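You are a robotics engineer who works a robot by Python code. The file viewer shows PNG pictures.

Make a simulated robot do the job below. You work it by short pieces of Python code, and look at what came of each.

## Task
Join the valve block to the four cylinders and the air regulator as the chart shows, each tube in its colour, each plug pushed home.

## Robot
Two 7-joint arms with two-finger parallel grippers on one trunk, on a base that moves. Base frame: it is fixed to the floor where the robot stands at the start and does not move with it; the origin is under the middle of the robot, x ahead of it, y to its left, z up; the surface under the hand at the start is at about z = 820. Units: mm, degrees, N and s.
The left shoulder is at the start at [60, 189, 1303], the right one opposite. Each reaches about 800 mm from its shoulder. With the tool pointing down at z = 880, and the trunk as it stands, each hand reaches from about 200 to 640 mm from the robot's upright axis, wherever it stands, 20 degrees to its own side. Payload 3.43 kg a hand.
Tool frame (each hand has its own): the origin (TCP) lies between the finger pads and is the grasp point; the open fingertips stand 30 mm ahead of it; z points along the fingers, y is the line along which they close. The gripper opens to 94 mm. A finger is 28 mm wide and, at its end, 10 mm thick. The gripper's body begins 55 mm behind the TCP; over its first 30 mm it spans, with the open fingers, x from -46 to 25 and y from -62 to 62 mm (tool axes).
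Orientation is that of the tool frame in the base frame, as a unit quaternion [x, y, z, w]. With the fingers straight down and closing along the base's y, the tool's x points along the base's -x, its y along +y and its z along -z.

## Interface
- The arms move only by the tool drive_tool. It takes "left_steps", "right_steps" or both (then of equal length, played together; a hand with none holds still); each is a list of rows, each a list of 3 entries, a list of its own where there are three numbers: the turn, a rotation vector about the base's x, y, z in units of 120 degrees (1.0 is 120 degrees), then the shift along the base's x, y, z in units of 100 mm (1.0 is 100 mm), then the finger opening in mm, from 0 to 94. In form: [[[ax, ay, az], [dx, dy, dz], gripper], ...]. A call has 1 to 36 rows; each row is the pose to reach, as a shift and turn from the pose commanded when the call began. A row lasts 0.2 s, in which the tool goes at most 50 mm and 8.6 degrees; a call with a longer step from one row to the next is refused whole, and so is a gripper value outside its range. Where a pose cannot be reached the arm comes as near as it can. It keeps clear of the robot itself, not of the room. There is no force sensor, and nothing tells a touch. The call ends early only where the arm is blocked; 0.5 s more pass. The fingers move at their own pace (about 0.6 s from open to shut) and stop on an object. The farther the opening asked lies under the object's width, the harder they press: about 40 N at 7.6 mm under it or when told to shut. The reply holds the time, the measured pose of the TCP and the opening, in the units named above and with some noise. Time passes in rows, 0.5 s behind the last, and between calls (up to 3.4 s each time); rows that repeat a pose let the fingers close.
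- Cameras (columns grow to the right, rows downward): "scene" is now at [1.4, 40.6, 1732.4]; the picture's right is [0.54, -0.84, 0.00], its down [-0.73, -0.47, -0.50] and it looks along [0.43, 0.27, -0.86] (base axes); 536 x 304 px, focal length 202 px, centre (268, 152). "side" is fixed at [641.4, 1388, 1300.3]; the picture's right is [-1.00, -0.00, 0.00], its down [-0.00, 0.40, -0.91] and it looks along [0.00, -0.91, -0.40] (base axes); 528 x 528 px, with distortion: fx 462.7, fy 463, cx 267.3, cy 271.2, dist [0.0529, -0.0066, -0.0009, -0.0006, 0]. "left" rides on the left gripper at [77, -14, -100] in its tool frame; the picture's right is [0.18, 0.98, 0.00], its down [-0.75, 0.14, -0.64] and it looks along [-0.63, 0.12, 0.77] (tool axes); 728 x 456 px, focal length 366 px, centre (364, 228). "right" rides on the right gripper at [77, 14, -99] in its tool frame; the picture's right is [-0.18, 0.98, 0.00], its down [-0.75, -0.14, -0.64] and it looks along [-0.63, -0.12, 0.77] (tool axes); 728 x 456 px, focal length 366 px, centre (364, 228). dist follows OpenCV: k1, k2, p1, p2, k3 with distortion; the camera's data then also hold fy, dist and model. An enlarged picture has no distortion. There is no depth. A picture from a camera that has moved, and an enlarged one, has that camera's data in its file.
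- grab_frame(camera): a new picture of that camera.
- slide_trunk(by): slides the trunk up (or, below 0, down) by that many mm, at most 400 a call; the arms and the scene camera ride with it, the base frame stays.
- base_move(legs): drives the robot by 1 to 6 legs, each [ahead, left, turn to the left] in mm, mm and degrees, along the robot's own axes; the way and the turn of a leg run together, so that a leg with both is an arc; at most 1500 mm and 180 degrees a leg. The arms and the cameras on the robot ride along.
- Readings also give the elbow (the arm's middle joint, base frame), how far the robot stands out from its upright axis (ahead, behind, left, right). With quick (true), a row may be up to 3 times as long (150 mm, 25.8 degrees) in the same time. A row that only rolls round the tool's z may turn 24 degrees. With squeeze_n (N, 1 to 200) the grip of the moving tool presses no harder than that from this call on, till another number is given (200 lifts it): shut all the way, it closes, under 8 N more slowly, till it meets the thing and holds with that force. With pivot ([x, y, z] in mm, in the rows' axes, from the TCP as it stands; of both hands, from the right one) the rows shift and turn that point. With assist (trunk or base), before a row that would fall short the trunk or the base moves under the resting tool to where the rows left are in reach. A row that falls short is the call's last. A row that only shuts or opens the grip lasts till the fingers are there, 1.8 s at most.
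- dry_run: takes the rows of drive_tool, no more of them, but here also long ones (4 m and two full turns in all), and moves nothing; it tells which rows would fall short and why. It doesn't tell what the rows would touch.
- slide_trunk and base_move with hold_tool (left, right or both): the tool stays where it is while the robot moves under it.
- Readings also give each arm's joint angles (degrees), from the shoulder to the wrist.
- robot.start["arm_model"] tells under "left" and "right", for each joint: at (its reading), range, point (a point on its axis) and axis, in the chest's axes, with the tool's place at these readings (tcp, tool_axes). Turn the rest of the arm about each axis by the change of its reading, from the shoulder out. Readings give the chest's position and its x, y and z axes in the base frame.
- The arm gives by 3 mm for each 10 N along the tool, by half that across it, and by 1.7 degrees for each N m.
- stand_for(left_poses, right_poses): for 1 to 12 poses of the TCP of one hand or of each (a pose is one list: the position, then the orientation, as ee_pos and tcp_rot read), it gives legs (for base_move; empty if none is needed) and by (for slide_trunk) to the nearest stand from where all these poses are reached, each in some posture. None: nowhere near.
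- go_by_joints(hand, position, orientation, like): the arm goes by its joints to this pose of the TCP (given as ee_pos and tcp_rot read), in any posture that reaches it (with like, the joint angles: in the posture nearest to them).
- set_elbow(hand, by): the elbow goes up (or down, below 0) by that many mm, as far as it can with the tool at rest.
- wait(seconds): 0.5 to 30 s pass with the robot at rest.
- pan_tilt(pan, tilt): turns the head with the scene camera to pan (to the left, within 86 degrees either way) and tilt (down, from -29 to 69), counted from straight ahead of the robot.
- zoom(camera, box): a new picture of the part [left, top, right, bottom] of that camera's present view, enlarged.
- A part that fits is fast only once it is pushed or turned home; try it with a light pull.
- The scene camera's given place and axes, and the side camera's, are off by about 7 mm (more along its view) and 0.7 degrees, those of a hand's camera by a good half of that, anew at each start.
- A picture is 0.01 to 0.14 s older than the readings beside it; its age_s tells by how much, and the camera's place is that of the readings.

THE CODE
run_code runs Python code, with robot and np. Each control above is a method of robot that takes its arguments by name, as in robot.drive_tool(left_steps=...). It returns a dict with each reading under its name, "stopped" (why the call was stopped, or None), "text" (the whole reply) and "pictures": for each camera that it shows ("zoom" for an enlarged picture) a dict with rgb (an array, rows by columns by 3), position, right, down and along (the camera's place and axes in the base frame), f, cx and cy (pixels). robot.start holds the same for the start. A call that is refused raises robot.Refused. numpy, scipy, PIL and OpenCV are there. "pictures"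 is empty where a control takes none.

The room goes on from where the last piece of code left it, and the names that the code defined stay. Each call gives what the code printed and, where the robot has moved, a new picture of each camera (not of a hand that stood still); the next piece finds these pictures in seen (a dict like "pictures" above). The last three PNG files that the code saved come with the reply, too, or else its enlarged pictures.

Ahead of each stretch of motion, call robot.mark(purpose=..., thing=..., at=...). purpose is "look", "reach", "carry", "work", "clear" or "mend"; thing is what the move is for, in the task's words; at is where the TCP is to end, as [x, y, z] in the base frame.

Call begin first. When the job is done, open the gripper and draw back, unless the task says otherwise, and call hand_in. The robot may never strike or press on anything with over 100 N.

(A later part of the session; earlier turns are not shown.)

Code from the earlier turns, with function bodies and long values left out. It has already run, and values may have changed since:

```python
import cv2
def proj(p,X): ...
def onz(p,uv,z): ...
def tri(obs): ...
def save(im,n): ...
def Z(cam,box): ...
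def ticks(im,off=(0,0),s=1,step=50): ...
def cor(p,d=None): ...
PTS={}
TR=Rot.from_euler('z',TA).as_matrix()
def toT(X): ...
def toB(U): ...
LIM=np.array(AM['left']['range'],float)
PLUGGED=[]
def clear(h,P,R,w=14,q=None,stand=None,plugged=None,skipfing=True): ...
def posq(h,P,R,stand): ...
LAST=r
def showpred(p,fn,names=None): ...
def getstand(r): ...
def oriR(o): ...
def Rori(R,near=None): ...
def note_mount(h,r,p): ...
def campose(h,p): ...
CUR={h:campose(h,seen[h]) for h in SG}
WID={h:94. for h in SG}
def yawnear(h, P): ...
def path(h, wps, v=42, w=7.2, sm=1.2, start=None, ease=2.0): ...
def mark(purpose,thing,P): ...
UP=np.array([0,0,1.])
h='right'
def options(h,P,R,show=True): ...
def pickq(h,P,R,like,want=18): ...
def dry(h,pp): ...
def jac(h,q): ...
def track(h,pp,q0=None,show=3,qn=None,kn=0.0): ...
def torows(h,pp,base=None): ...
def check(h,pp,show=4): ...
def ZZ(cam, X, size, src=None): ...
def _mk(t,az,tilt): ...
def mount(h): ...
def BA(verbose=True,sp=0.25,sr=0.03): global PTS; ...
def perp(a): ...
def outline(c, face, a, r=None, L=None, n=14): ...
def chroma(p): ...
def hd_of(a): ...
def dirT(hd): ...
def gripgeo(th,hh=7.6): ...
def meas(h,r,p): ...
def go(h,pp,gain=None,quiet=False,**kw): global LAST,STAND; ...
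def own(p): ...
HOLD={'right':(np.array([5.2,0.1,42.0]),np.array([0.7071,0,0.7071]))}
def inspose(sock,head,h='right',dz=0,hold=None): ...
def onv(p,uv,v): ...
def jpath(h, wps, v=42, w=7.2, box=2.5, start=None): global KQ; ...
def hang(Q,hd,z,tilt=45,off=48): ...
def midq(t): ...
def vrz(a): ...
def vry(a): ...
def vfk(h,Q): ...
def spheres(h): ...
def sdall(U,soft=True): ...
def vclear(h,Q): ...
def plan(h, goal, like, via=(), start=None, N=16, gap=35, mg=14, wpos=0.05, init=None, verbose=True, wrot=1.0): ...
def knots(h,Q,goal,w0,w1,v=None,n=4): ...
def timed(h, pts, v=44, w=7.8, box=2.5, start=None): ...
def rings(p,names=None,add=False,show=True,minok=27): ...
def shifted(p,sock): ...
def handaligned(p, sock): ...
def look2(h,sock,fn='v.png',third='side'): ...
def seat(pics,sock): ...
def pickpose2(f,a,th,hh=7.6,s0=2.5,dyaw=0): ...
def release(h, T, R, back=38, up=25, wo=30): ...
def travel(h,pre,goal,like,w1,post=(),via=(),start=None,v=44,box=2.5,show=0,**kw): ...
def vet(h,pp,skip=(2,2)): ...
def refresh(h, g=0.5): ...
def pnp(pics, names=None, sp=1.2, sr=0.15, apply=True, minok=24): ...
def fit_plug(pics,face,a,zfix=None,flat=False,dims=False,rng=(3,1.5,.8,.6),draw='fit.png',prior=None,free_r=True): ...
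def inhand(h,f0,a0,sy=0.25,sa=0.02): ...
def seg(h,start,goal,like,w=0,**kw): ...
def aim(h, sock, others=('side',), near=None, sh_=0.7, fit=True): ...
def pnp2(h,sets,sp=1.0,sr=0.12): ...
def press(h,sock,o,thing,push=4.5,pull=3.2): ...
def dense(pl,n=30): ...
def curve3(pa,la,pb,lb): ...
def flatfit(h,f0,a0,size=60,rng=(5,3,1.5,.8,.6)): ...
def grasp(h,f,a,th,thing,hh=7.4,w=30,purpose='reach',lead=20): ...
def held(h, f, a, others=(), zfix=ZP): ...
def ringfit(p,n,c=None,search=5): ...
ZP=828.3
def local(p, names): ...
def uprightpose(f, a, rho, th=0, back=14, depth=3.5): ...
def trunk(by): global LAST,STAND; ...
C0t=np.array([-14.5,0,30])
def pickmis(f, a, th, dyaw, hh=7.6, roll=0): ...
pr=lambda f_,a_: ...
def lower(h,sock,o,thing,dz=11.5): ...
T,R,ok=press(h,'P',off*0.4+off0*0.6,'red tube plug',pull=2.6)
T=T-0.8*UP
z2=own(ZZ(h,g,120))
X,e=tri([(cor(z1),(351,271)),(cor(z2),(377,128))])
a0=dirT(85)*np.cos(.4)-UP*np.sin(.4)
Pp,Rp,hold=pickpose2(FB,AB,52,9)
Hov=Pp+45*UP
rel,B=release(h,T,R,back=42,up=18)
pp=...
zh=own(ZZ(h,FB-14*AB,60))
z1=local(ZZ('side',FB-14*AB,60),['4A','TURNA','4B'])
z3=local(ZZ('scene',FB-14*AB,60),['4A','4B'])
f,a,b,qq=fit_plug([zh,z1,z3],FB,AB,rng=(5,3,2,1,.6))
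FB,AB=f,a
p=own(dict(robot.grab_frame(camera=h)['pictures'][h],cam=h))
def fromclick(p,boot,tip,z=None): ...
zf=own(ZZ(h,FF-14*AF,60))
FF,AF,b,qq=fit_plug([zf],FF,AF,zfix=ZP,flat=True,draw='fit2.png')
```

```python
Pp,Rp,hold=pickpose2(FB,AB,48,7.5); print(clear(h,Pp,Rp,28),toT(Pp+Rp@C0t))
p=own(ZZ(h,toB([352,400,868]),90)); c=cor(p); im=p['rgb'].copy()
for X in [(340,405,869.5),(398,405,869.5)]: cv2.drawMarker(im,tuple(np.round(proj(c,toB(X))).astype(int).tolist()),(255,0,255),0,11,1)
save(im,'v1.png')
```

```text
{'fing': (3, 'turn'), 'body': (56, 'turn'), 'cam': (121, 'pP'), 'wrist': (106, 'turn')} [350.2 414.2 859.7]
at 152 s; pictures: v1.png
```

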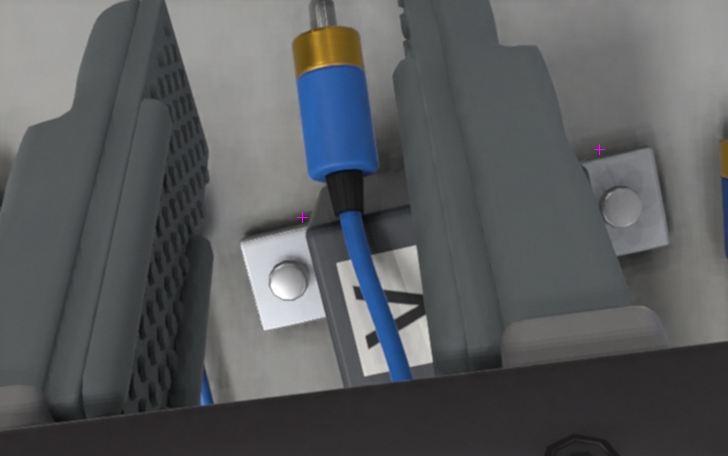

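```python
r=grasp(h,FB,AB,48,'blue tube plug that came out',hh=7.5,w=28,purpose='mend')
P,R=CUR[h]; zh=own(ZZ(h,FB-14*AB,60)); z1=local(ZZ('side',FB-14*AB,60),['4A','4B'])
f,a,b,qq=fit_plug([zh,z1],P+R@HOLD[h][0],AB,rng=(2.5,1.5,1,.6),prior=lambda f_,a_:np.r_[(((f_-P)@R)[1]-0.0)/0.3,(a_@R)[1]/0.005,(a_-AB)[2]/0.03])
print('in tool',((f-P)@R).round(2).tolist(),(a@R).round(3).tolist(),'planned',HOLD[h][0].round(2).tolist(),HOLD[h][1].round(3).tolist(),b,qq)
for o in ([35,-15,90],[30,-25,90],[40,0,80]):
    print(o); options(h,toB([420,320,1380]),oriR(o)); options(h,toB([325,150,1330]),oriR(o))
```

```text
{'fing': (3, 'turn'), 'body': (56, 'turn'), 'cam': (121, 'pP'), 'wrist': (106, 'turn')}
DRY: every row is in reach
t 154.0 at [350.9 414.8 893. ] err [ 1.7  1.1 -0.1] [0.09, -0.21, 0.09] grip 12.3 q [ 22.  67.  -3. 111.  64.  27.   9.] chest z 1245.1 []
C0 z 859.7
in tool [5.01, -0.18, 41.47] [0.656, -0.004, 0.755] planned [5.73, 0.0, 41.26] [0.669, 0.0, 0.743] [np.float64(-0.27), np.float64(-0.37)] (51, 0.5)
[35, -15, 90]
   (1, -1, 1) [ 18.   3.  -5. 104.  -5.  40.  75.] psi 102 m 15 (303, 'wall')
   (1, 1, 1) [53. -2. 14. 97. 29. 39. 20.] psi 110 m 16 (333, 'chart')
   (-1, -1, -1) [  53.   -2.   14.   97. -151.  -39. -160.] psi 110 m 12 (333, 'chart')
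[30, -25, 90]
   (1, -1, 1) [ 11.   2.  -0. 100. -25.  45.  92.] psi 102 m 10 (304, 'wall')
   (-1, 1, -1) [ 11.   2.  -0. 100. 155. -45. -88.] psi 102 m 9 (304, 'wall')
   (1, 1, 1) [ 47.   1.   5. 106.   9.  29.  37.] psi 112 m 19 (314, 'chart')
[40, 0, 80]
   (1, 1, 1) [28. -2.  7. 97. 25. 44. 60.] psi 102 m 11 (301, 'wall')
   (-1, -1, -1) [  28.   -2.    7.   97. -155.  -44. -120.] psi 102 m 9 (301, 'wall')
   (-1, -1, -1) [  60.   -4.   31.   78. -139.  -58. -157.] psi 106 m 14 (336, 'chest')
at 154 s; pictures: scene, right, side, fit.png
```

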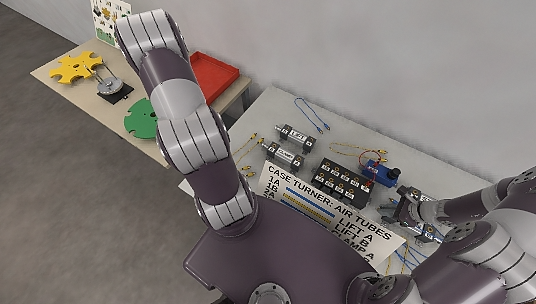

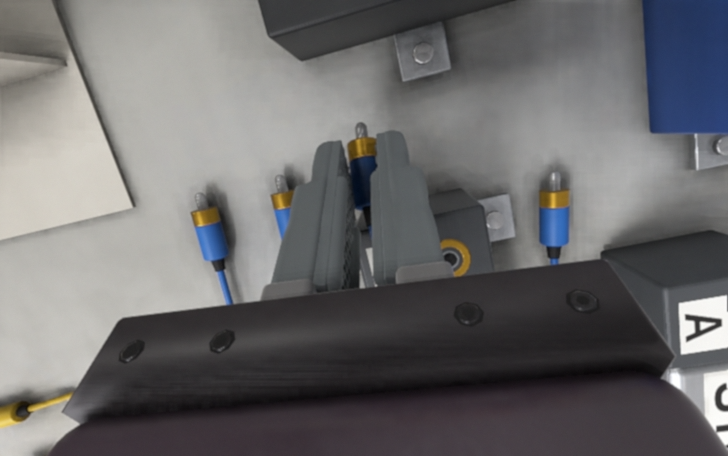

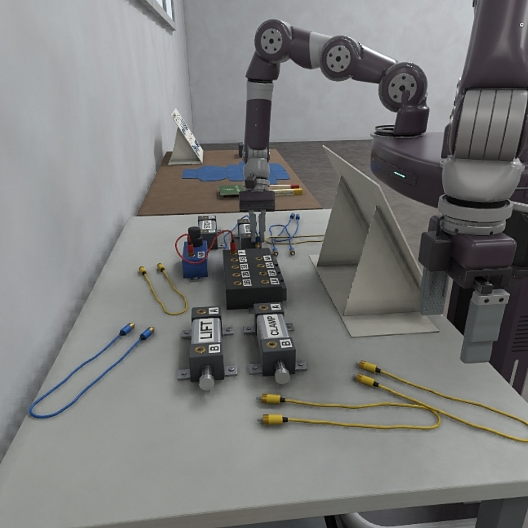

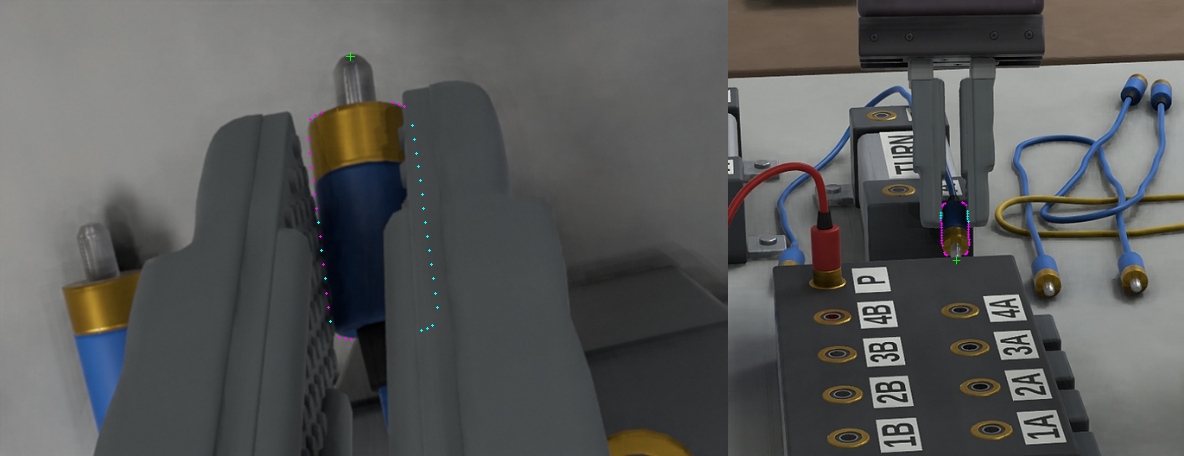

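```python
print(HOLD, CUR['right'], WID, LAST.keys() if hasattr(LAST,'keys') else LAST)
ps=robot.grab_frame(camera='scene')['pictures']['scene']
pd=robot.grab_frame(camera='side')['pictures']['side']
pr=robot.grab_frame(camera='right')['pictures']['right']
from PIL import Image
Image.fromarray(pr['rgb']).save('r0.png')
Image.fromarray(pd['rgb']).resize((1056,1056),Image.LANCZOS).save('d0.png')
Image.fromarray(ps['rgb']).resize((1340,760),Image.LANCZOS).save('s0.png')
```

```text
{'right': (array([ 5.7,  0. , 41.3]), array([0.7, 0. , 0.7]))} (array([667.4, 204.4, 893. ]), array([[-0. ,  1. , -0. ],
       [ 0.9,  0. ,  0.4],
       [ 0.4,  0. , -0.9]])) {'left': 94.0, 'right': 0} dict_keys(['stopped', 'text', 'time_s', 'left_ee_pos', 'left_tcp_rot', 'left_gripper_width', 'left_joint angles', 'left_elbow', 'right_ee_pos', 'right_tcp_rot', 'right_gripper_width', 'right_joint angles', 'right_elbow', "right joints allow a turn about the tool's z of", 'trunk travel left (down, up)', 'robot x, y, heading', 'stands out', 'chest position', 'chest axes', 'head pan, tilt', 'pictures'])
at 154 s; pictures: r0.png, d0.png, s0.png
```

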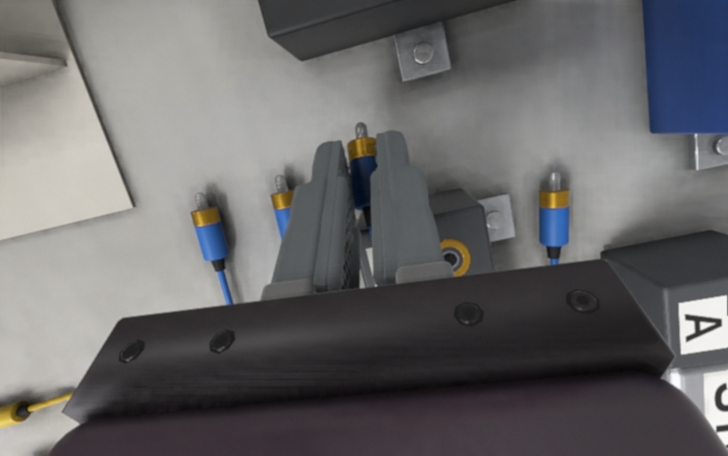

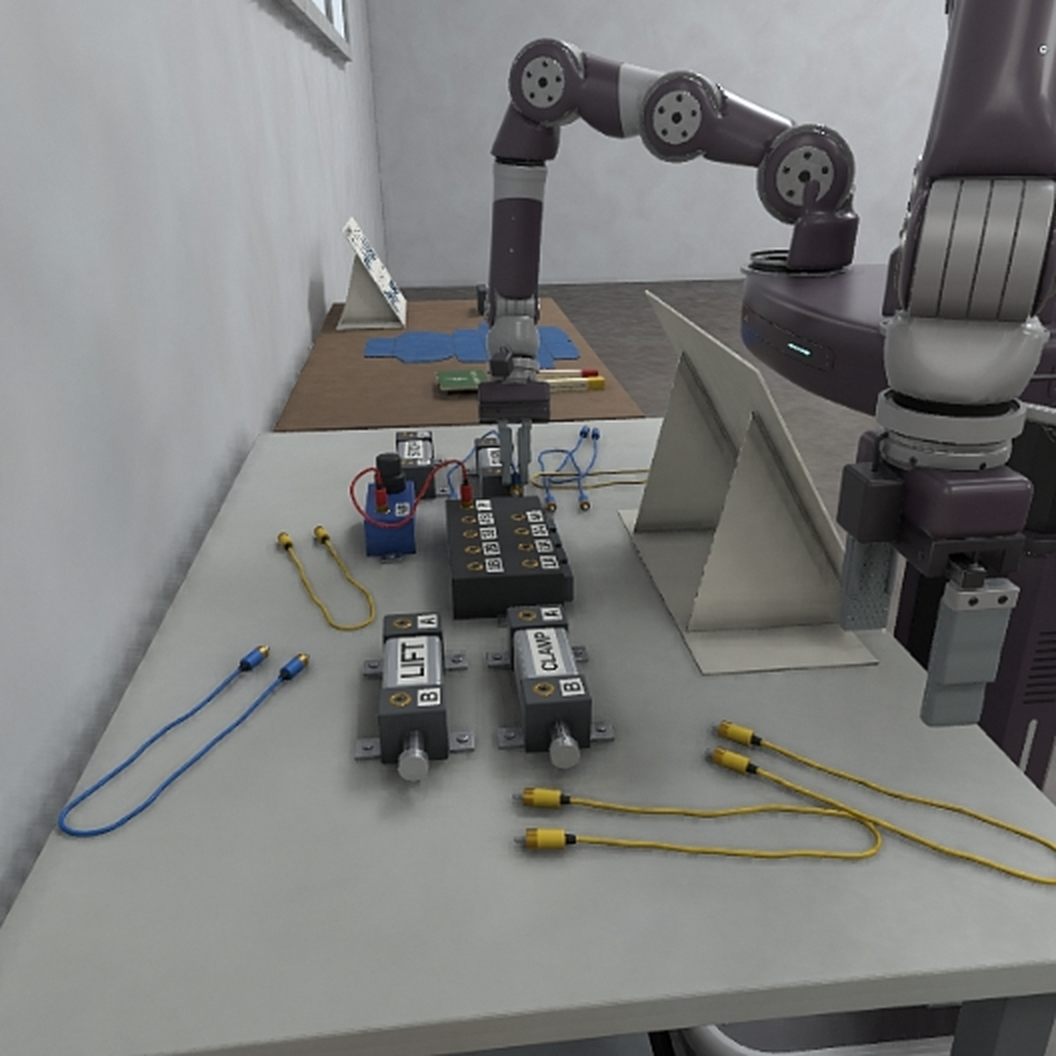

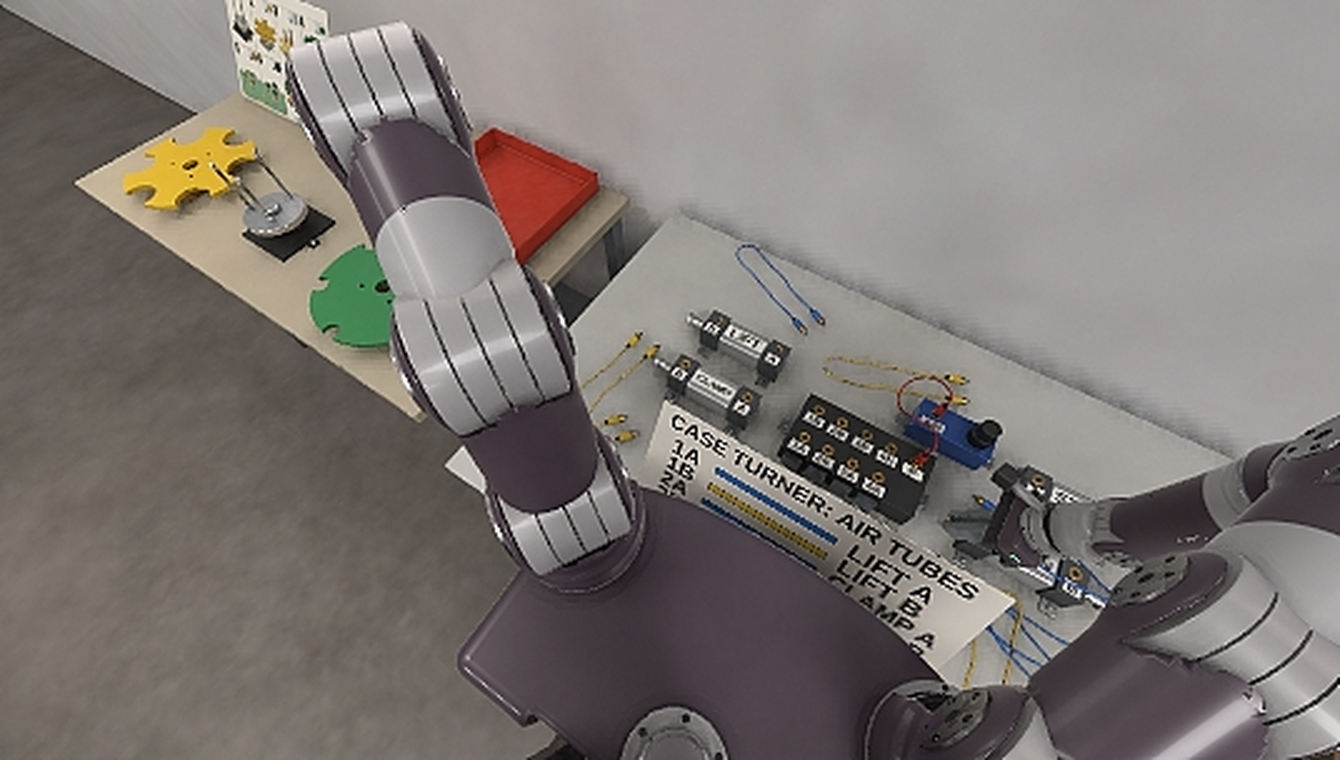

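```python
h='right'
HOLD[h]=(np.array([5.3,-0.1,41.4]),np.array([0.66,0,0.751])/np.linalg.norm([0.66,0,0.751]))
def hangpt(P,R):
    a=R@HOLD[h][1]; f=P+R@HOLD[h][0]; b=f-36*a; ah=a.copy(); ah[2]=0; ah/=np.linalg.norm(ah)
    return toT(b-45*ah)
for U,o in [((450,330,1380),[35,-15,90]),((450,330,1400),[40,-15,90]),((440,230,1400),[40,-20,90]),((440,200,1380),[40,-25,90]),((400,170,1390),[35,-25,90]),((350,130,1350),[30,-25,90]),((350,130,1350),[30,-30,80]),((350,130,1350),[25,-35,90])]:
    print(U,o,hangpt(toB(U),oriR(o)).round()); options(h,toB(U),oriR(o))
P,R=inspose('4A',-75,dz=30); print(toT(P),Rori(R)); options(h,P,R)
print(LAST['right_joint angles'],LIM.T)
```

```text
(450, 330, 1380) [35, -15, 90] [ 424.  278. 1373.]
   (1, -1, 1) [15.  0. 10. 90. -8. 43. 80.] psi 100 m 12 (273, 'wall')
(450, 330, 1400) [40, -15, 90] [ 423.  279. 1394.]
   (1, -1, 1) [16. -5. 14. 88. -6. 40. 78.] psi 98 m 13 (272, 'wall')
(440, 230, 1400) [40, -20, 90] [ 410.  182. 1396.]
   (1, 1, 1) [30. -0. 15. 83.  3. 37. 59.] psi 98 m 18 (282, 'wall')
(440, 200, 1380) [40, -25, 90] [ 407.  156. 1377.]
   (1, -1, 1) [32.  6.  6. 92. -1. 29. 60.] psi 104 m 24 (282, 'wall')
(400, 170, 1390) [35, -25, 90] [ 367.  124. 1387.]
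   (1, 1, 1) [38.  4.  7. 89.  2. 37. 51.] psi 100 m 18 (323, 'wall')
(350, 130, 1350) [30, -25, 90] [ 318.   82. 1346.]
   (1, 1, 1) [46.  3. 10. 93.  7. 35. 40.] psi 106 m 20 (346, 'chart')
(350, 130, 1350) [30, -30, 80] [ 310.   90. 1346.]
   (1, -1, 1) [44.  1. 11. 96. -1. 30. 57.] psi 108 m 19 (346, 'chart')
(350, 130, 1350) [25, -35, 90] [ 311.   93. 1350.]
   (1, -1, 1) [ 41.   0.  13.  95. -19.  31.  62.] psi 108 m 18 (330, 'chart')
   (-1, 1, -1) [  41.    0.   13.   95.  161.  -31. -118.] psi 108 m 3 (330, 'chart')
[355.4 576.4 935.3] [ 10.7 -39.9 105. ]
   (1, -1, 1) [-38.  70.  -9. 107. -56.  47. 165.] psi 168 m 7 (34, 'block')
   (-1, 1, -1) [-38.  57.  16.  93. 126. -48. -17.] psi 166 m 38 (34, 'block')
[22.2, 67.4, -3.3, 111.3, 64.0, 27.4, 9.1] [[-129.  -18.  -26.    2. -164. -115. -172.]
 [ 129.  155.   95.  147.  164.   55.  172.]]
at 154 s; pictures: none, as the robot has not moved
```

```python
P,R=CUR[h]
pre=[(P+15*UP,R,0,25),(P+45*UP,R,0,35)]
q=track(h,[x[:3] for x in pre],show=0)[-1]
st=(pre[-1][0],R,0,q)
g1=(toB((445,290,1395)),oriR([38,-17,90]))
p1,st1=seg(h,st,g1,[20,0,12,88,-4,40,72],via=[toB((400,340,1100))],wpos=0.08)
g2=(toB((425,190,1392)),oriR([38,-25,88]))
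p2,st2=seg(h,st1,g2,[35,3,8,90,0,33,57],N=4)
g3=(toB((355,125,1362)),oriR([28,-31,88]))
p3,st3=seg(h,st2,g3,[44,1,11,96,-5,30,57],N=4)
pp=timed(h,pre+p1+p2+p3,v=42,box=5)
check(h,pp,show=2); print(vet(h,pp))
print([hangpt(x[0],x[1]).round().tolist() for x in pp[::2]])
```

```text
plan cost 75 end q [ 21.  11. -12. 101.  -4.  39.  71.] margin 14.0 clear 59.0
plan cost 10 end q [34.  4.  8. 89. -0. 34. 59.] margin 17.0 clear 133.0
plan cost 9 end q [43.  5.  6. 95. -6. 33. 53.] margin 22.0 clear 161.0
0 [351. 415. 896.] [ 2. 26. 86.] [ 23.  67.  -3. 112.  63.  27.  10.] ('fing', (5, 'turn'))
2 [354. 411. 922.] [ 3. 25. 86.] [ 23.  63.  -5. 114.  60.  28.  13.] ('fing', (20, 'turn'))
4 [366. 393. 977.] [ 5. 22. 87.] [ 24.  55.  -8. 119.  52.  29.  21.] ('fing', (73, 'turn'))
6 [ 385.  365. 1049.] [10. 17. 88.] [ 25.  45. -12. 121.  41.  30.  31.] ('fing', (145, 'turn'))
8 [ 403.  339. 1126.] [15. 10. 89.] [ 25.  36. -16. 121.  30.  33.  42.] ('body', (177, 'chart'))
10 [ 418.  321. 1206.] [21.  3. 90.] [ 25.  29. -20. 120.  20.  35.  51.] ('body', (222, 'chart'))
12 [ 431.  307. 1287.] [28. -5. 90.] [ 23.  23. -24. 116.  10.  37.  61.] ('body', (276, 'chart'))
14 [ 438.  282. 1354.] [ 34. -14.  90.] [ 24.  20. -26. 111.   2.  38.  66.] ('fing', (290, 'wall'))
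16 [ 429.  233. 1385.] [ 37. -21.  89.] [ 29.  19. -26. 108.  -2.  36.  64.] ('fing', (298, 'wall'))
18 [ 398.  172. 1379.] [ 34. -27.  88.] [ 37.  20. -26. 108.  -3.  34.  57.] ('arm', (319, 'chart'))
20 [ 368.  136. 1367.] [ 30. -30.  88.] [ 42.  20. -25. 110.  -5.  33.  54.] ('arm', (320, 'chart'))
22 [ 355.  125. 1362.] [ 28. -31.  88.] [ 43.  20. -25. 110.  -6.  33.  53.] ('arm', (321, 'chart'))
rows 23 min margin 0 worst (5, 0, ('fing', (5, 'turn')))
rows 23 end q [ 43.  20. -25. 110.  -6.  33.  53.] margin 0.0 clear 19.0 row 2 sphere 0
DRY: every row is in reach
True
[[347.0, 359.0, 875.0], [350.0, 355.0, 901.0], [362.0, 337.0, 956.0], [380.0, 307.0, 1030.0], [396.0, 280.0, 1109.0], [407.0, 262.0, 1191.0], [413.0, 249.0, 1276.0], [413.0, 229.0, 1346.0], [398.0, 185.0, 1380.0], [363.0, 128.0, 1376.0], [331.0, 94.0, 1365.0], [317.0, 83.0, 1360.0]]
at 154 s; pictures: scene, side
```

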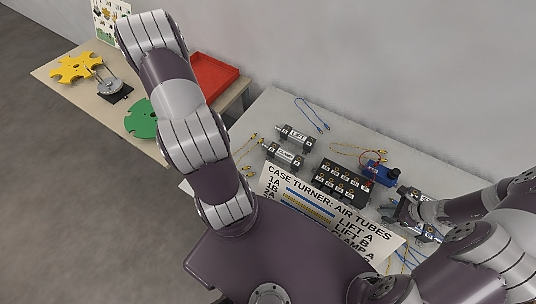

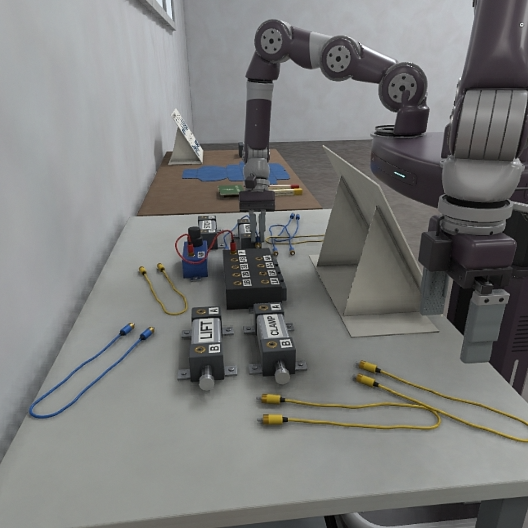

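```python
mark('mend','blue tube for 4A-TURN A, lifted off the TURN cylinder',pp[-1][0])
r=go(h,pp,gain=0.8)
```

```text
t 159.3 at [ 356.   123.1 1361.4] err [ 1.2 -2.4 -0.7] [-0.08, -0.11, 0.12] grip 12.3 q [ 43.  18. -20. 108.  -6.  32.  53.] chest z 1246.5 []
at 160 s; pictures: scene, right, side
```

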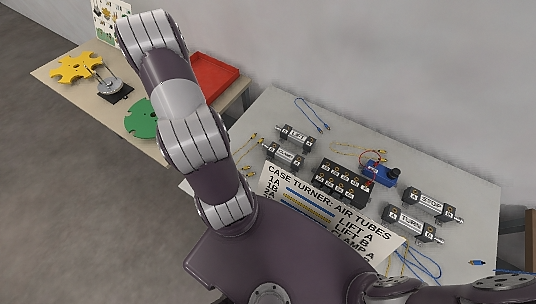

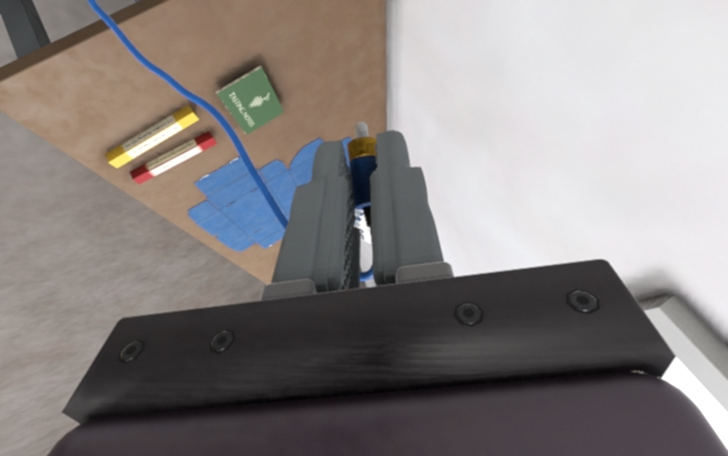

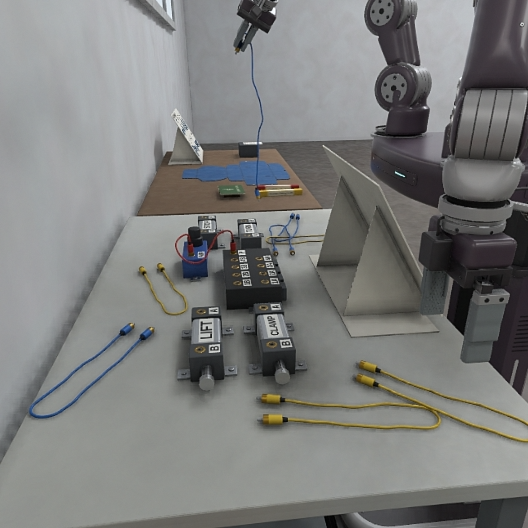

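```python
zs=Z('scene',[370,190,536,304]); zd=Z('side',[200,140,330,270])
save(ticks(cv2.resize(zs['rgb'],None,fx=2,fy=2,interpolation=cv2.INTER_CUBIC),s=2),'s1.png'); save(ticks(cv2.resize(zd['rgb'],None,fx=1.5,fy=1.5,interpolation=cv2.INTER_CUBIC),s=1.5),'d1.png')
zd2=Z('side',[200,0,330,130]); save(zd2['rgb'],'d2.png')
```

```text
at 165 s; pictures: s1.png, d1.png, d2.png
```

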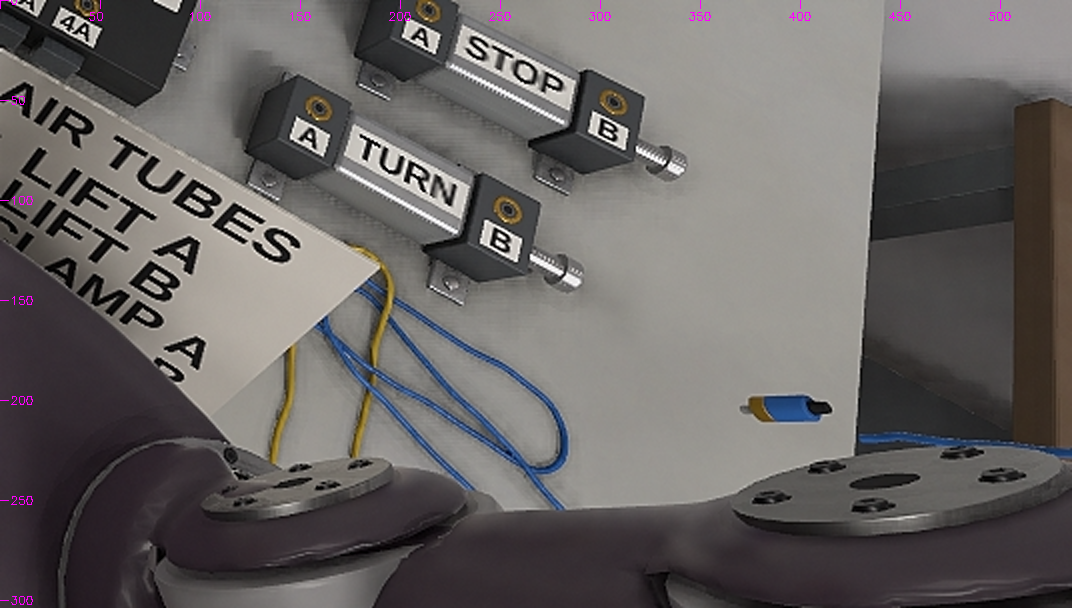

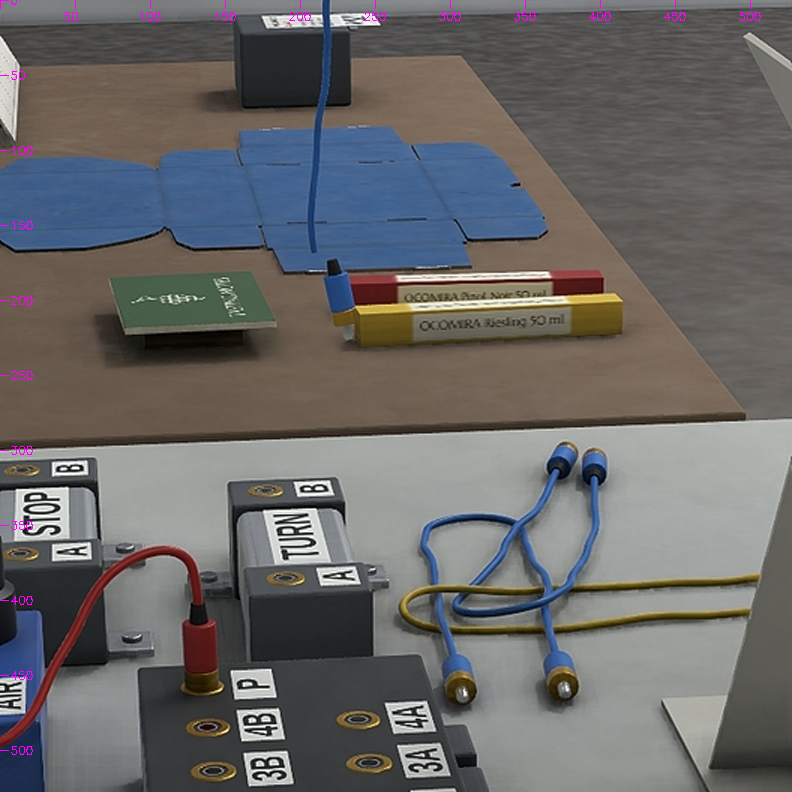

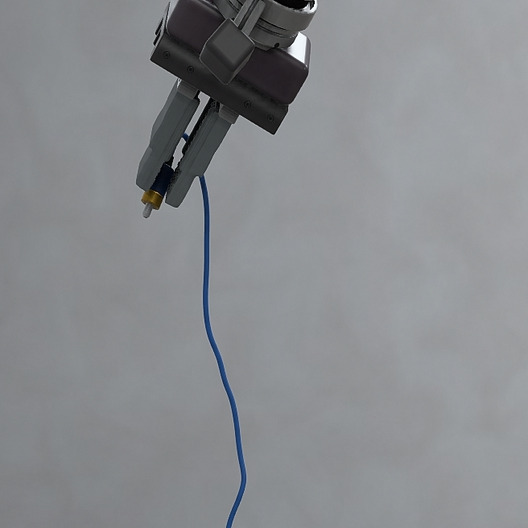

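```python
zs['cam']='scene'; zd['cam']='side'
print(toT(tri([(cor(zs),(372,204)),(cor(zd),(232,228))])[0]))
ims=[]
for i in range(4):
    a=Z('scene',[430,220,536,280]); b=Z('side',[230,160,290,220])
    ims.append(np.concatenate([a['rgb'],cv2.resize(b['rgb'],(a['rgb'].shape[0],)*2)],1))
save(np.concatenate(ims,0),'sw.png')
```

```text
[319.7 127.1 908.1]
at 171 s; pictures: sw.png
```

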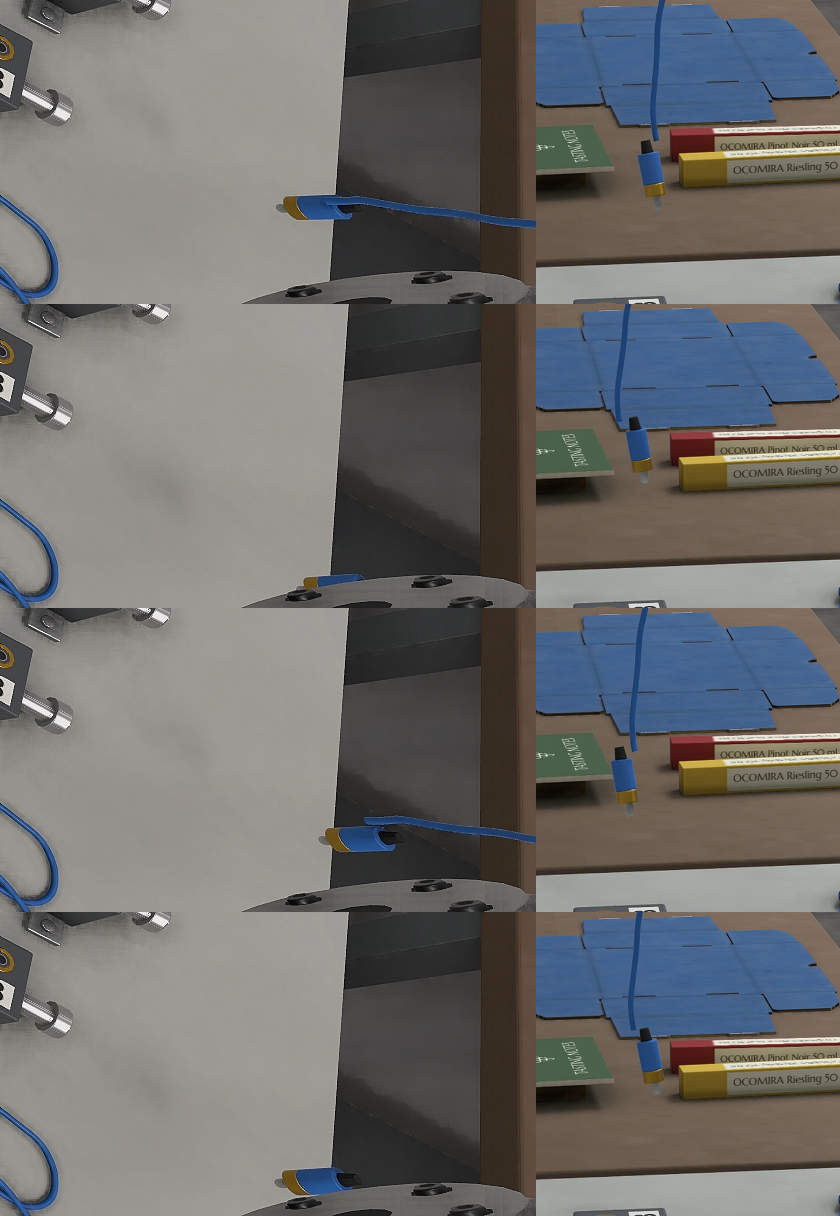

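```python
P,R=CUR[h]; q=np.array(LAST['right_joint angles'])
gi=inspose('4A',-75,dz=22); gpre=(gi[0]+25*UP-12*(TR@[0,1,0]),gi[1])
st=(P,R,0,q)
gA=(toB((352,118,1280)),oriR([25,-32,90]))
pA,stA=seg(h,st,gA,q,N=3)
pB,stB=seg(h,stA,gpre,[-36,60,16,93,126,-48,-17],via=[toB((352,260,1232)),toB((353,390,1150)),toB((354,500,1045))],wpos=0.25)
pp=timed(h,pA+pB+[(gi[0],gi[1],0,15)],v=40,box=4)
check(h,pp,show=2); print(vet(h,pp))
L=toB((325,95,821)); print([round(np.linalg.norm(x[0]-L)) for x in pp])
```

```text
plan cost 13 end q [ 43.   8.  10. 103. -18.  20.  63.] margin 25.0 clear 179.0
plan cost 281 end q [-37.  57.  10. 100. 124. -47. -17.] margin 14.0 clear 42.0
0 [ 356.  122. 1356.] [ 28. -31.  88.] [ 43.  18. -19. 109.  -7.  31.  53.] ('arm', (328, 'chart'))
2 [ 354.  125. 1319.] [ 27. -31.  89.] [ 43.  19. -17. 113. -11.  25.  56.] ('cam', (317, 'chart'))
4 [ 352.  161. 1271.] [ 27. -26.  91.] [ 41.  17. -14. 121.  -6.  19.  53.] ('cam', (270, 'chart'))
6 [ 352.  231. 1240.] [ 29. -16.  93.] [ 36.  13. -12. 129.  14.  17.  38.] ('cam', (229, 'chart'))
8 [ 353.  302. 1204.] [31. -9. 95.] [ 29.  11.  -9. 137.  36.  11.  23.] ('body', (175, 'chart'))
10 [ 354.  368. 1160.] [29. -8. 97.] [ 16.   8.   4. 138.  52.   0.  16.] ('body', (119, 'chart'))
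12 [ 355.  430. 1110.] [ 24. -12. 100.] [ -2.  24.  -8. 145.  70. -14.  11.] ('body', (92, 'chart'))
14 [ 355.  486. 1053.] [ 18. -22. 103.] [-19.  38.  -7. 137.  93. -26.   1.] ('body', (81, 'chart'))
16 [356. 535. 993.] [ 13. -32. 104.] [-31.  55.  -8. 122. 112. -38.  -8.] ('fing', (67, 'pP'))
18 [356. 566. 946.] [ 11. -39. 105.] [-36.  67.  -8. 110. 122. -46. -14.] ('fing', (45, 'block'))
20 [355. 575. 929.] [ 11. -40. 105.] [-38.  71.  -8. 106. 124. -47. -15.] ('fing', (28, 'block'))
21 [355. 576. 927.] [ 11. -40. 105.] [-38.  71.  -8. 105. 124. -47. -15.] ('fing', (26, 'block'))
rows 22 min margin 2 worst (26, 21, ('fing', (26, 'block')))
rows 22 end q [-38.  71.  -8. 105. 124. -47. -15.] margin 2.0 clear 32.0 row 19 sphere 0
DRY: every row is in reach
True
[537, 521, 499, 475, 455, 445, 441, 438, 437, 436, 437, 439, 443, 449, 456, 464, 473, 482, 488, 492, 493, 494]
at 174 s; pictures: scene, side
```

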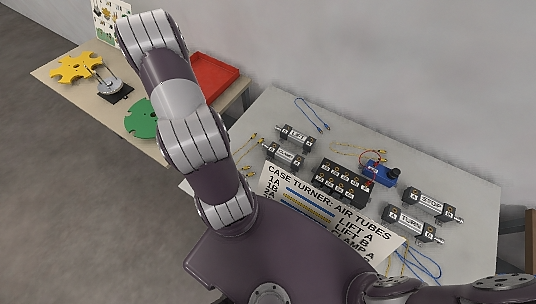

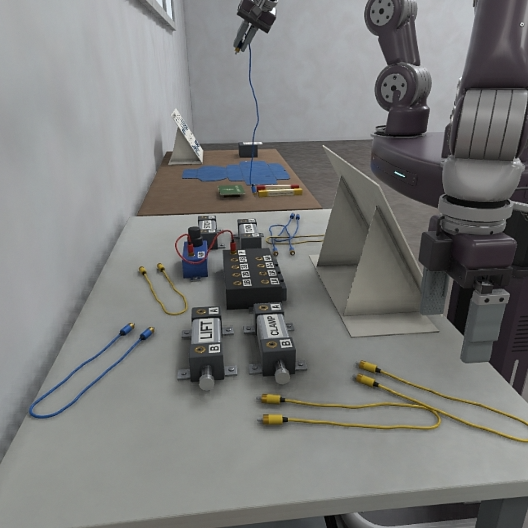

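```python
mark('carry','blue tube plug to 4A',gi[0])
r=go(h,pp,gain=0.8)
```

```text
t 179.9 at [355.3 579.2 928.9] err [-0.2  3.5  2. ] [-0.01, -0.13, 0.05] grip 12.0 q [-38.  69.  -6. 106. 124. -47. -15.] chest z 1239.8 []
at 180 s; pictures: scene, right, side
```

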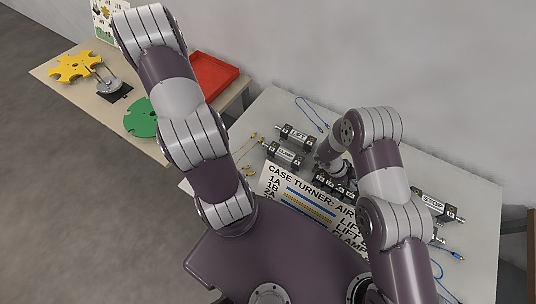

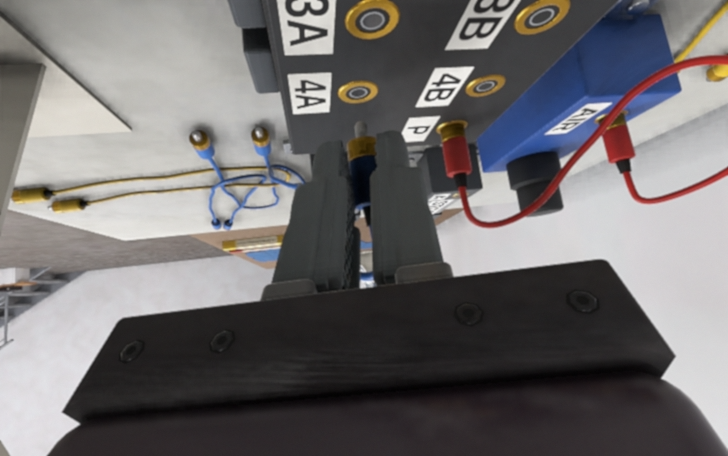

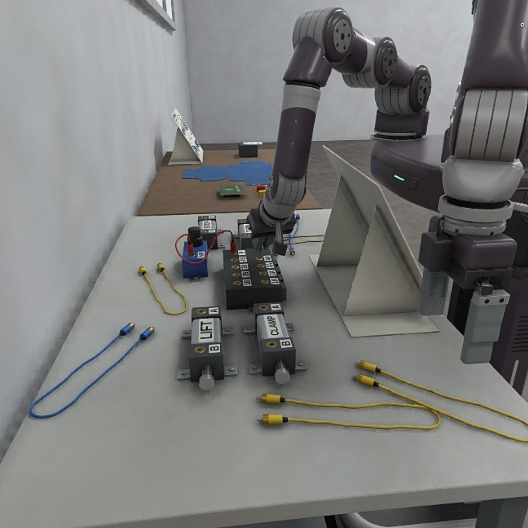

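```python
refresh(h)
o,a,o0=aim(h,'4A',others=())
zs=Z('scene',[390,190,496,280]); save(ticks(cv2.resize(zs['rgb'],None,fx=2,fy=2,interpolation=cv2.INTER_CUBIC),s=2),'s1.png')
```

```text
settled [0.5 1.6 0.4]
pnp ['4A'] shift [-0.87, -0.31, 0.29] turn [-0.01, 0.01, -0.01] res 0.1 scales [np.float64(1.013)]
pnp [('4A', 1.013), ('4B', 1.021), ('3B', 1.001), ('3A', 1.011)] shift [-0.91, -0.21, 0.37] turn [0.0, -0.01, -0.02] res 0.4
prior [-0.96, 2.62, 23.97] axis [0.002, -0.0, -1.0]
fit   [-0.71, 2.28, 23.94] axis [0.005, -0.008, -1.0] [np.float64(-0.08)] (14, 0.86) in tool [5.03, 0.05, 41.68] [0.654, 0.001, 0.757]
at 182 s; pictures: fit.png, s1.png
```

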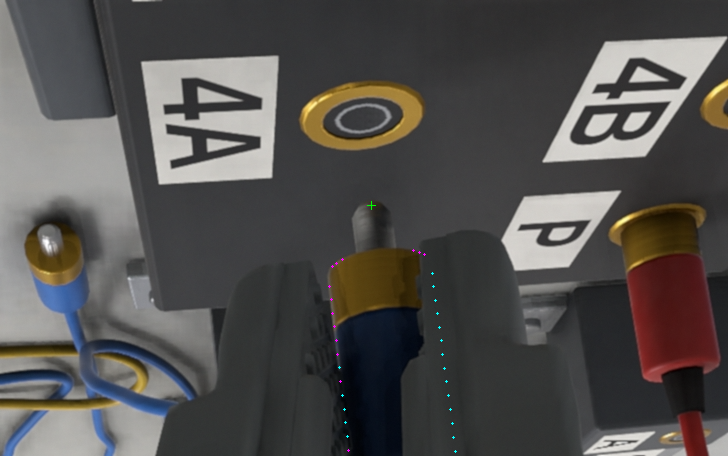

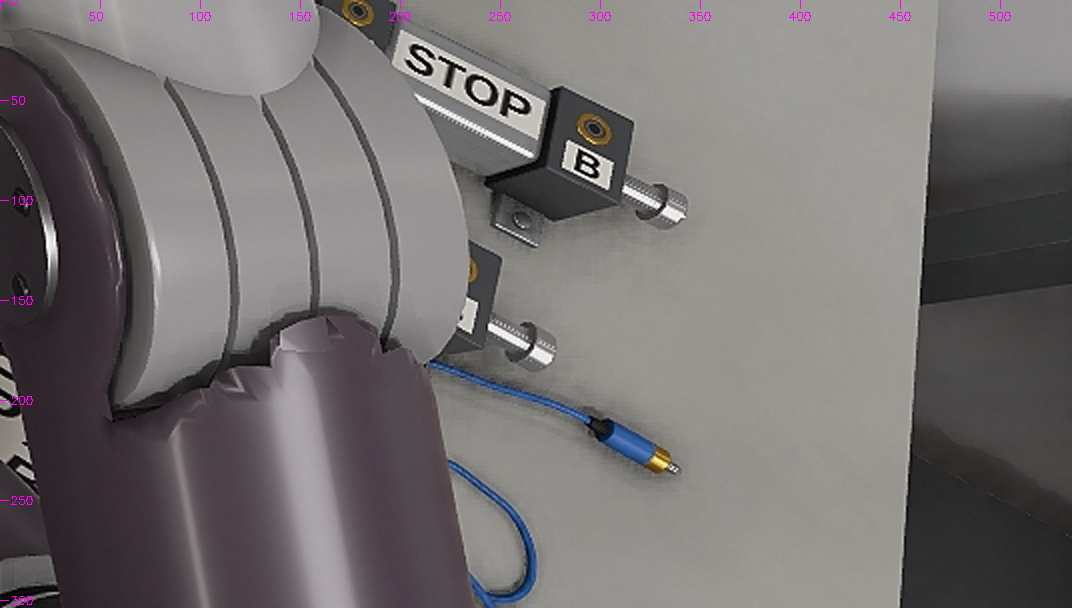

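```python
T,Rr,ok=press(h,'4A',o,'blue tube plug',pull=2.6)
print(ok)
```

```text
t 183.5 at [355.1 576.7 900.9] err [1.2 1.  2.8] [-0.95, -0.29, -0.07] grip 12.0 q [-38.  73.  -6. 102. 123. -47. -13.] chest z 1239.0 []
pressed: hand is [ 1.2  1.  -1.7] from the seat
t 184.2 at [355.1 576.7 908. ] err [ 0.9 -0.2 -3.3] [-0.03, 0.17, -0.07] grip 12.0 q [-38.  72.  -6. 102. 123. -46. -14.] chest z 1239.1 []
True
at 184 s; pictures: scene, right, side
```

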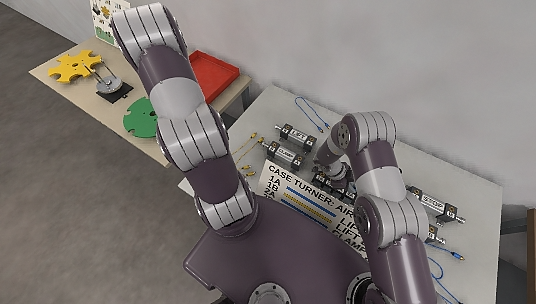

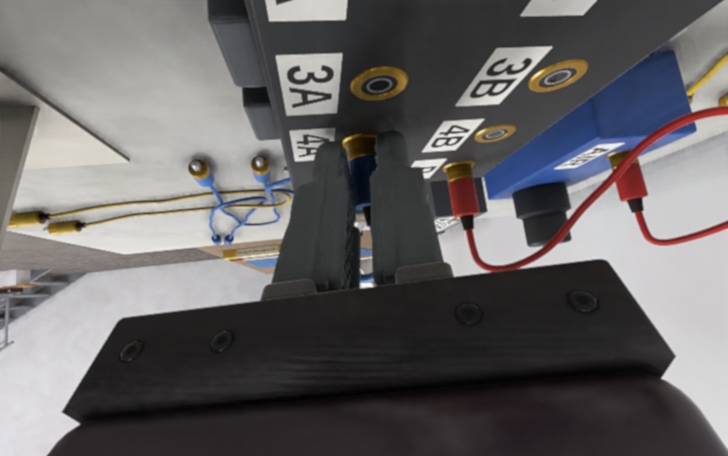

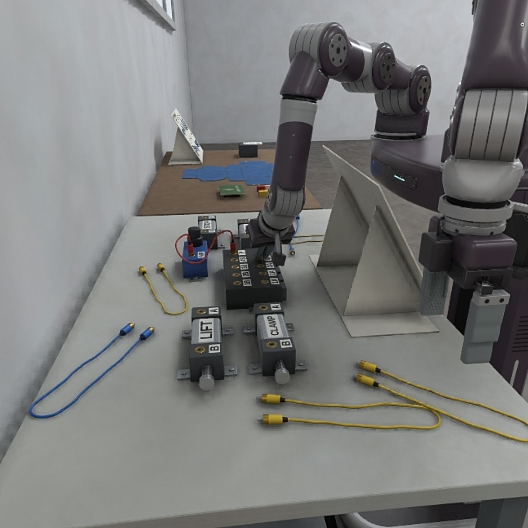

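```python
look2(h,'4A')
zs=local(dict(Z('scene',[390,190,496,280]),cam='scene'),['STOPB'])
save(ticks(cv2.resize(zs['rgb'],None,fx=2,fy=2,interpolation=cv2.INTER_CUBIC),s=2),'s1.png')
f,a=fromclick(zs,(295,210),(339,235))
f,a,b,qq=fit_plug([zs],f,a,zfix=ZP,flat=True,rng=(4,2,1.5)); print(toT(f),hd_of(a),b,qq)
```

```text
click length 43.5 [354.7 153.2 828.3] -90.9
[354.2 118.5 828.3] -88.95523364353552 [np.float64(-0.25)] (34, 0.19)
at 184 s; pictures: v.png, s1.png, fit.png
```

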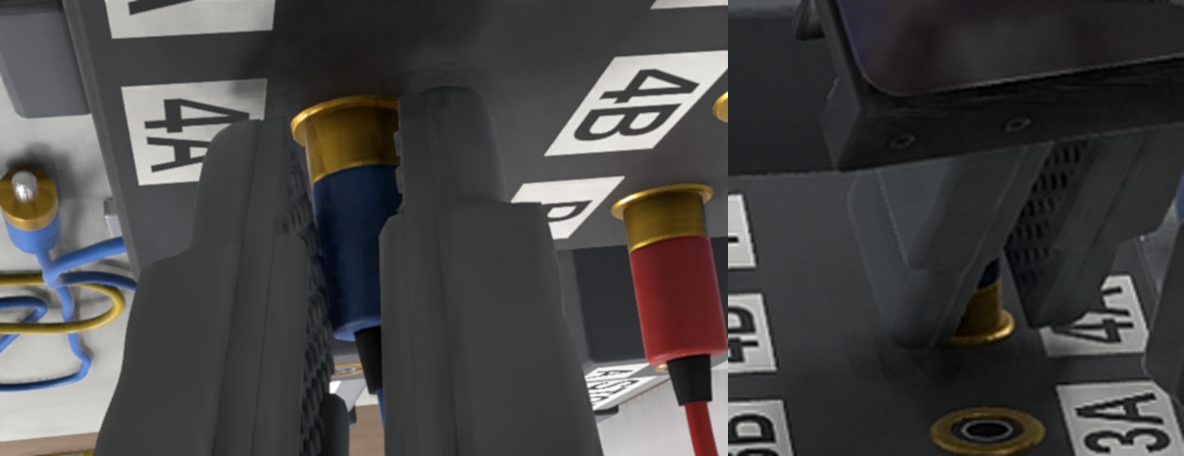

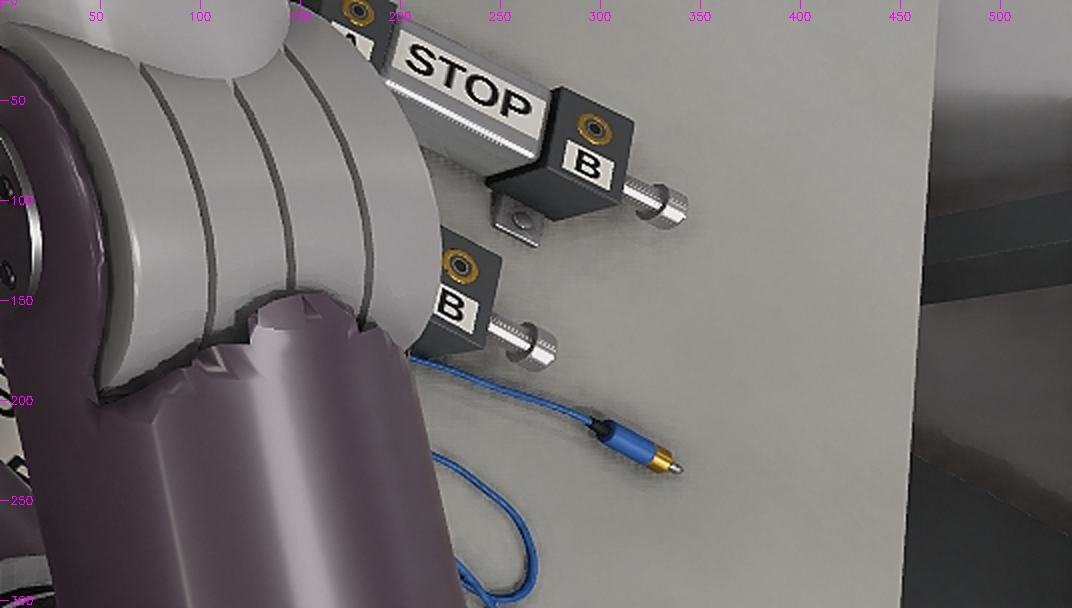

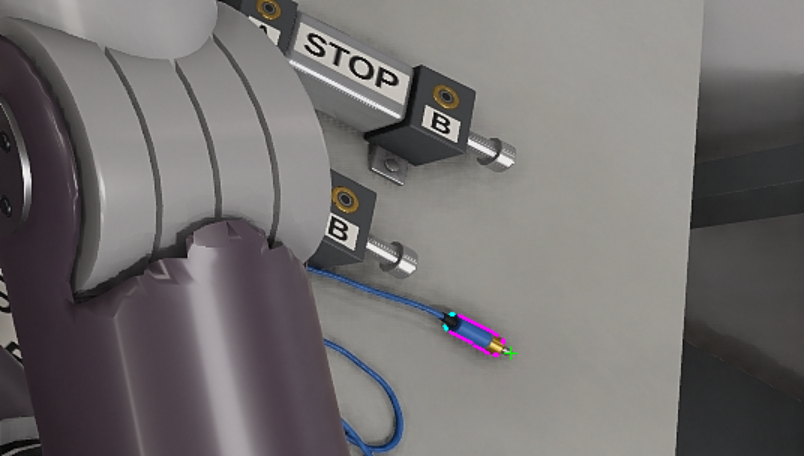

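```python
PLUGGED.append('4A'); FB4,AB4=f.copy(),a.copy()
for th in (45,41,38):
    Pp,Rp,hold=pickpose2(f,a,th,8.1); print(th,toT(Pp),Rori(Rp)); options(h,Pp,Rp); options(h,Pp+30*UP,Rp)
for hd in (50,60,70,80,90):
    Pi,Ri=inspose('TURNA',hd,dz=10,hold=hold); print('ins',hd); options(h,Pi,Ri)
```

```text
45 [353.6 152.5 851.7] [  0.8 -45.  -89. ]
   (1, -1, -1) [ 26.  50.  72.  34. -91.  39. -35.] psi 156 m 16 (-2, 'turn')
   (-1, 1, 1) [ 26.  51.  68.  40.  87. -39. 148.] psi 158 m 24 (-2, 'turn')
   (1, -1, -1) [ 26.  43.  72.  42. -91.  39. -35.] psi 156 m 16 (21, 'turn')
   (-1, 1, 1) [ 26.  44.  67.  47.  87. -39. 148.] psi 158 m 24 (21, 'turn')
41 [353.6 151.6 852.4] [  0.7 -41.  -89. ]
   (1, -1, -1) [ 28.  50.  65.  44. -91.  35. -35.] psi 158 m 20 (3, 'turn')
   (-1, 1, 1) [ 28.  50.  65.  44.  89. -35. 145.] psi 158 m 27 (3, 'turn')
   (1, -1, -1) [ 28.  44.  63.  51. -91.  35. -35.] psi 158 m 20 (27, 'turn')
   (-1, 1, 1) [ 28.  44.  63.  51.  89. -35. 145.] psi 158 m 27 (27, 'turn')
38 [353.6 150.9 852.8] [  0.7 -38.  -89. ]
   (1, -1, -1) [ 29.  49.  62.  47. -89.  32. -37.] psi 158 m 23 (8, 'turn')
   (-1, 1, 1) [ 29.  49.  62.  47.  91. -32. 143.] psi 158 m 29 (8, 'turn')
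   (1, -1, -1) [ 29.  44.  60.  54. -89.  32. -37.] psi 158 m 23 (31, 'turn')
   (-1, 1, 1) [ 29.  42.  65.  49.  94. -32. 139.] psi 156 m 30 (31, 'turn')
ins 50
   (1, 1, -1) [  42.   43.   54.   75.   82.   53. -170.] psi 172 m 2 (14, 'turn')
   (-1, -1, 1) [ 42.  50.  40.  86. -95. -52.   5.] psi 176 m 55 (14, 'turn')
   (-1, -1, -1) [ 42.  67.   7. 108. -90. -52.  -3.] psi 182 m 33 (14, 'turn')
ins 60
   (1, 1, -1) [  42.   57.   29.   86.   73.   54. -170.] psi 172 m 1 (14, 'turn')
   (-1, -1, 1) [  42.   53.   38.   80. -109.  -55.   12.] psi 170 m 55 (14, 'turn')
ins 70
   (-1, -1, 1) [  40.   60.   26.   79. -119.  -58.   16.] psi 166 m 45 (14, 'turn')
ins 80
   (-1, -1, 1) [  39.   69.   12.   81. -128.  -62.   18.] psi 162 m 36 (14, 'turn')
ins 90
   (-1, -1, 1) [  36.   72.   11.   73. -137.  -68.   21.] psi 156 m 27 (14, 'turn')
at 184 s; pictures: none, as the robot has not moved
```

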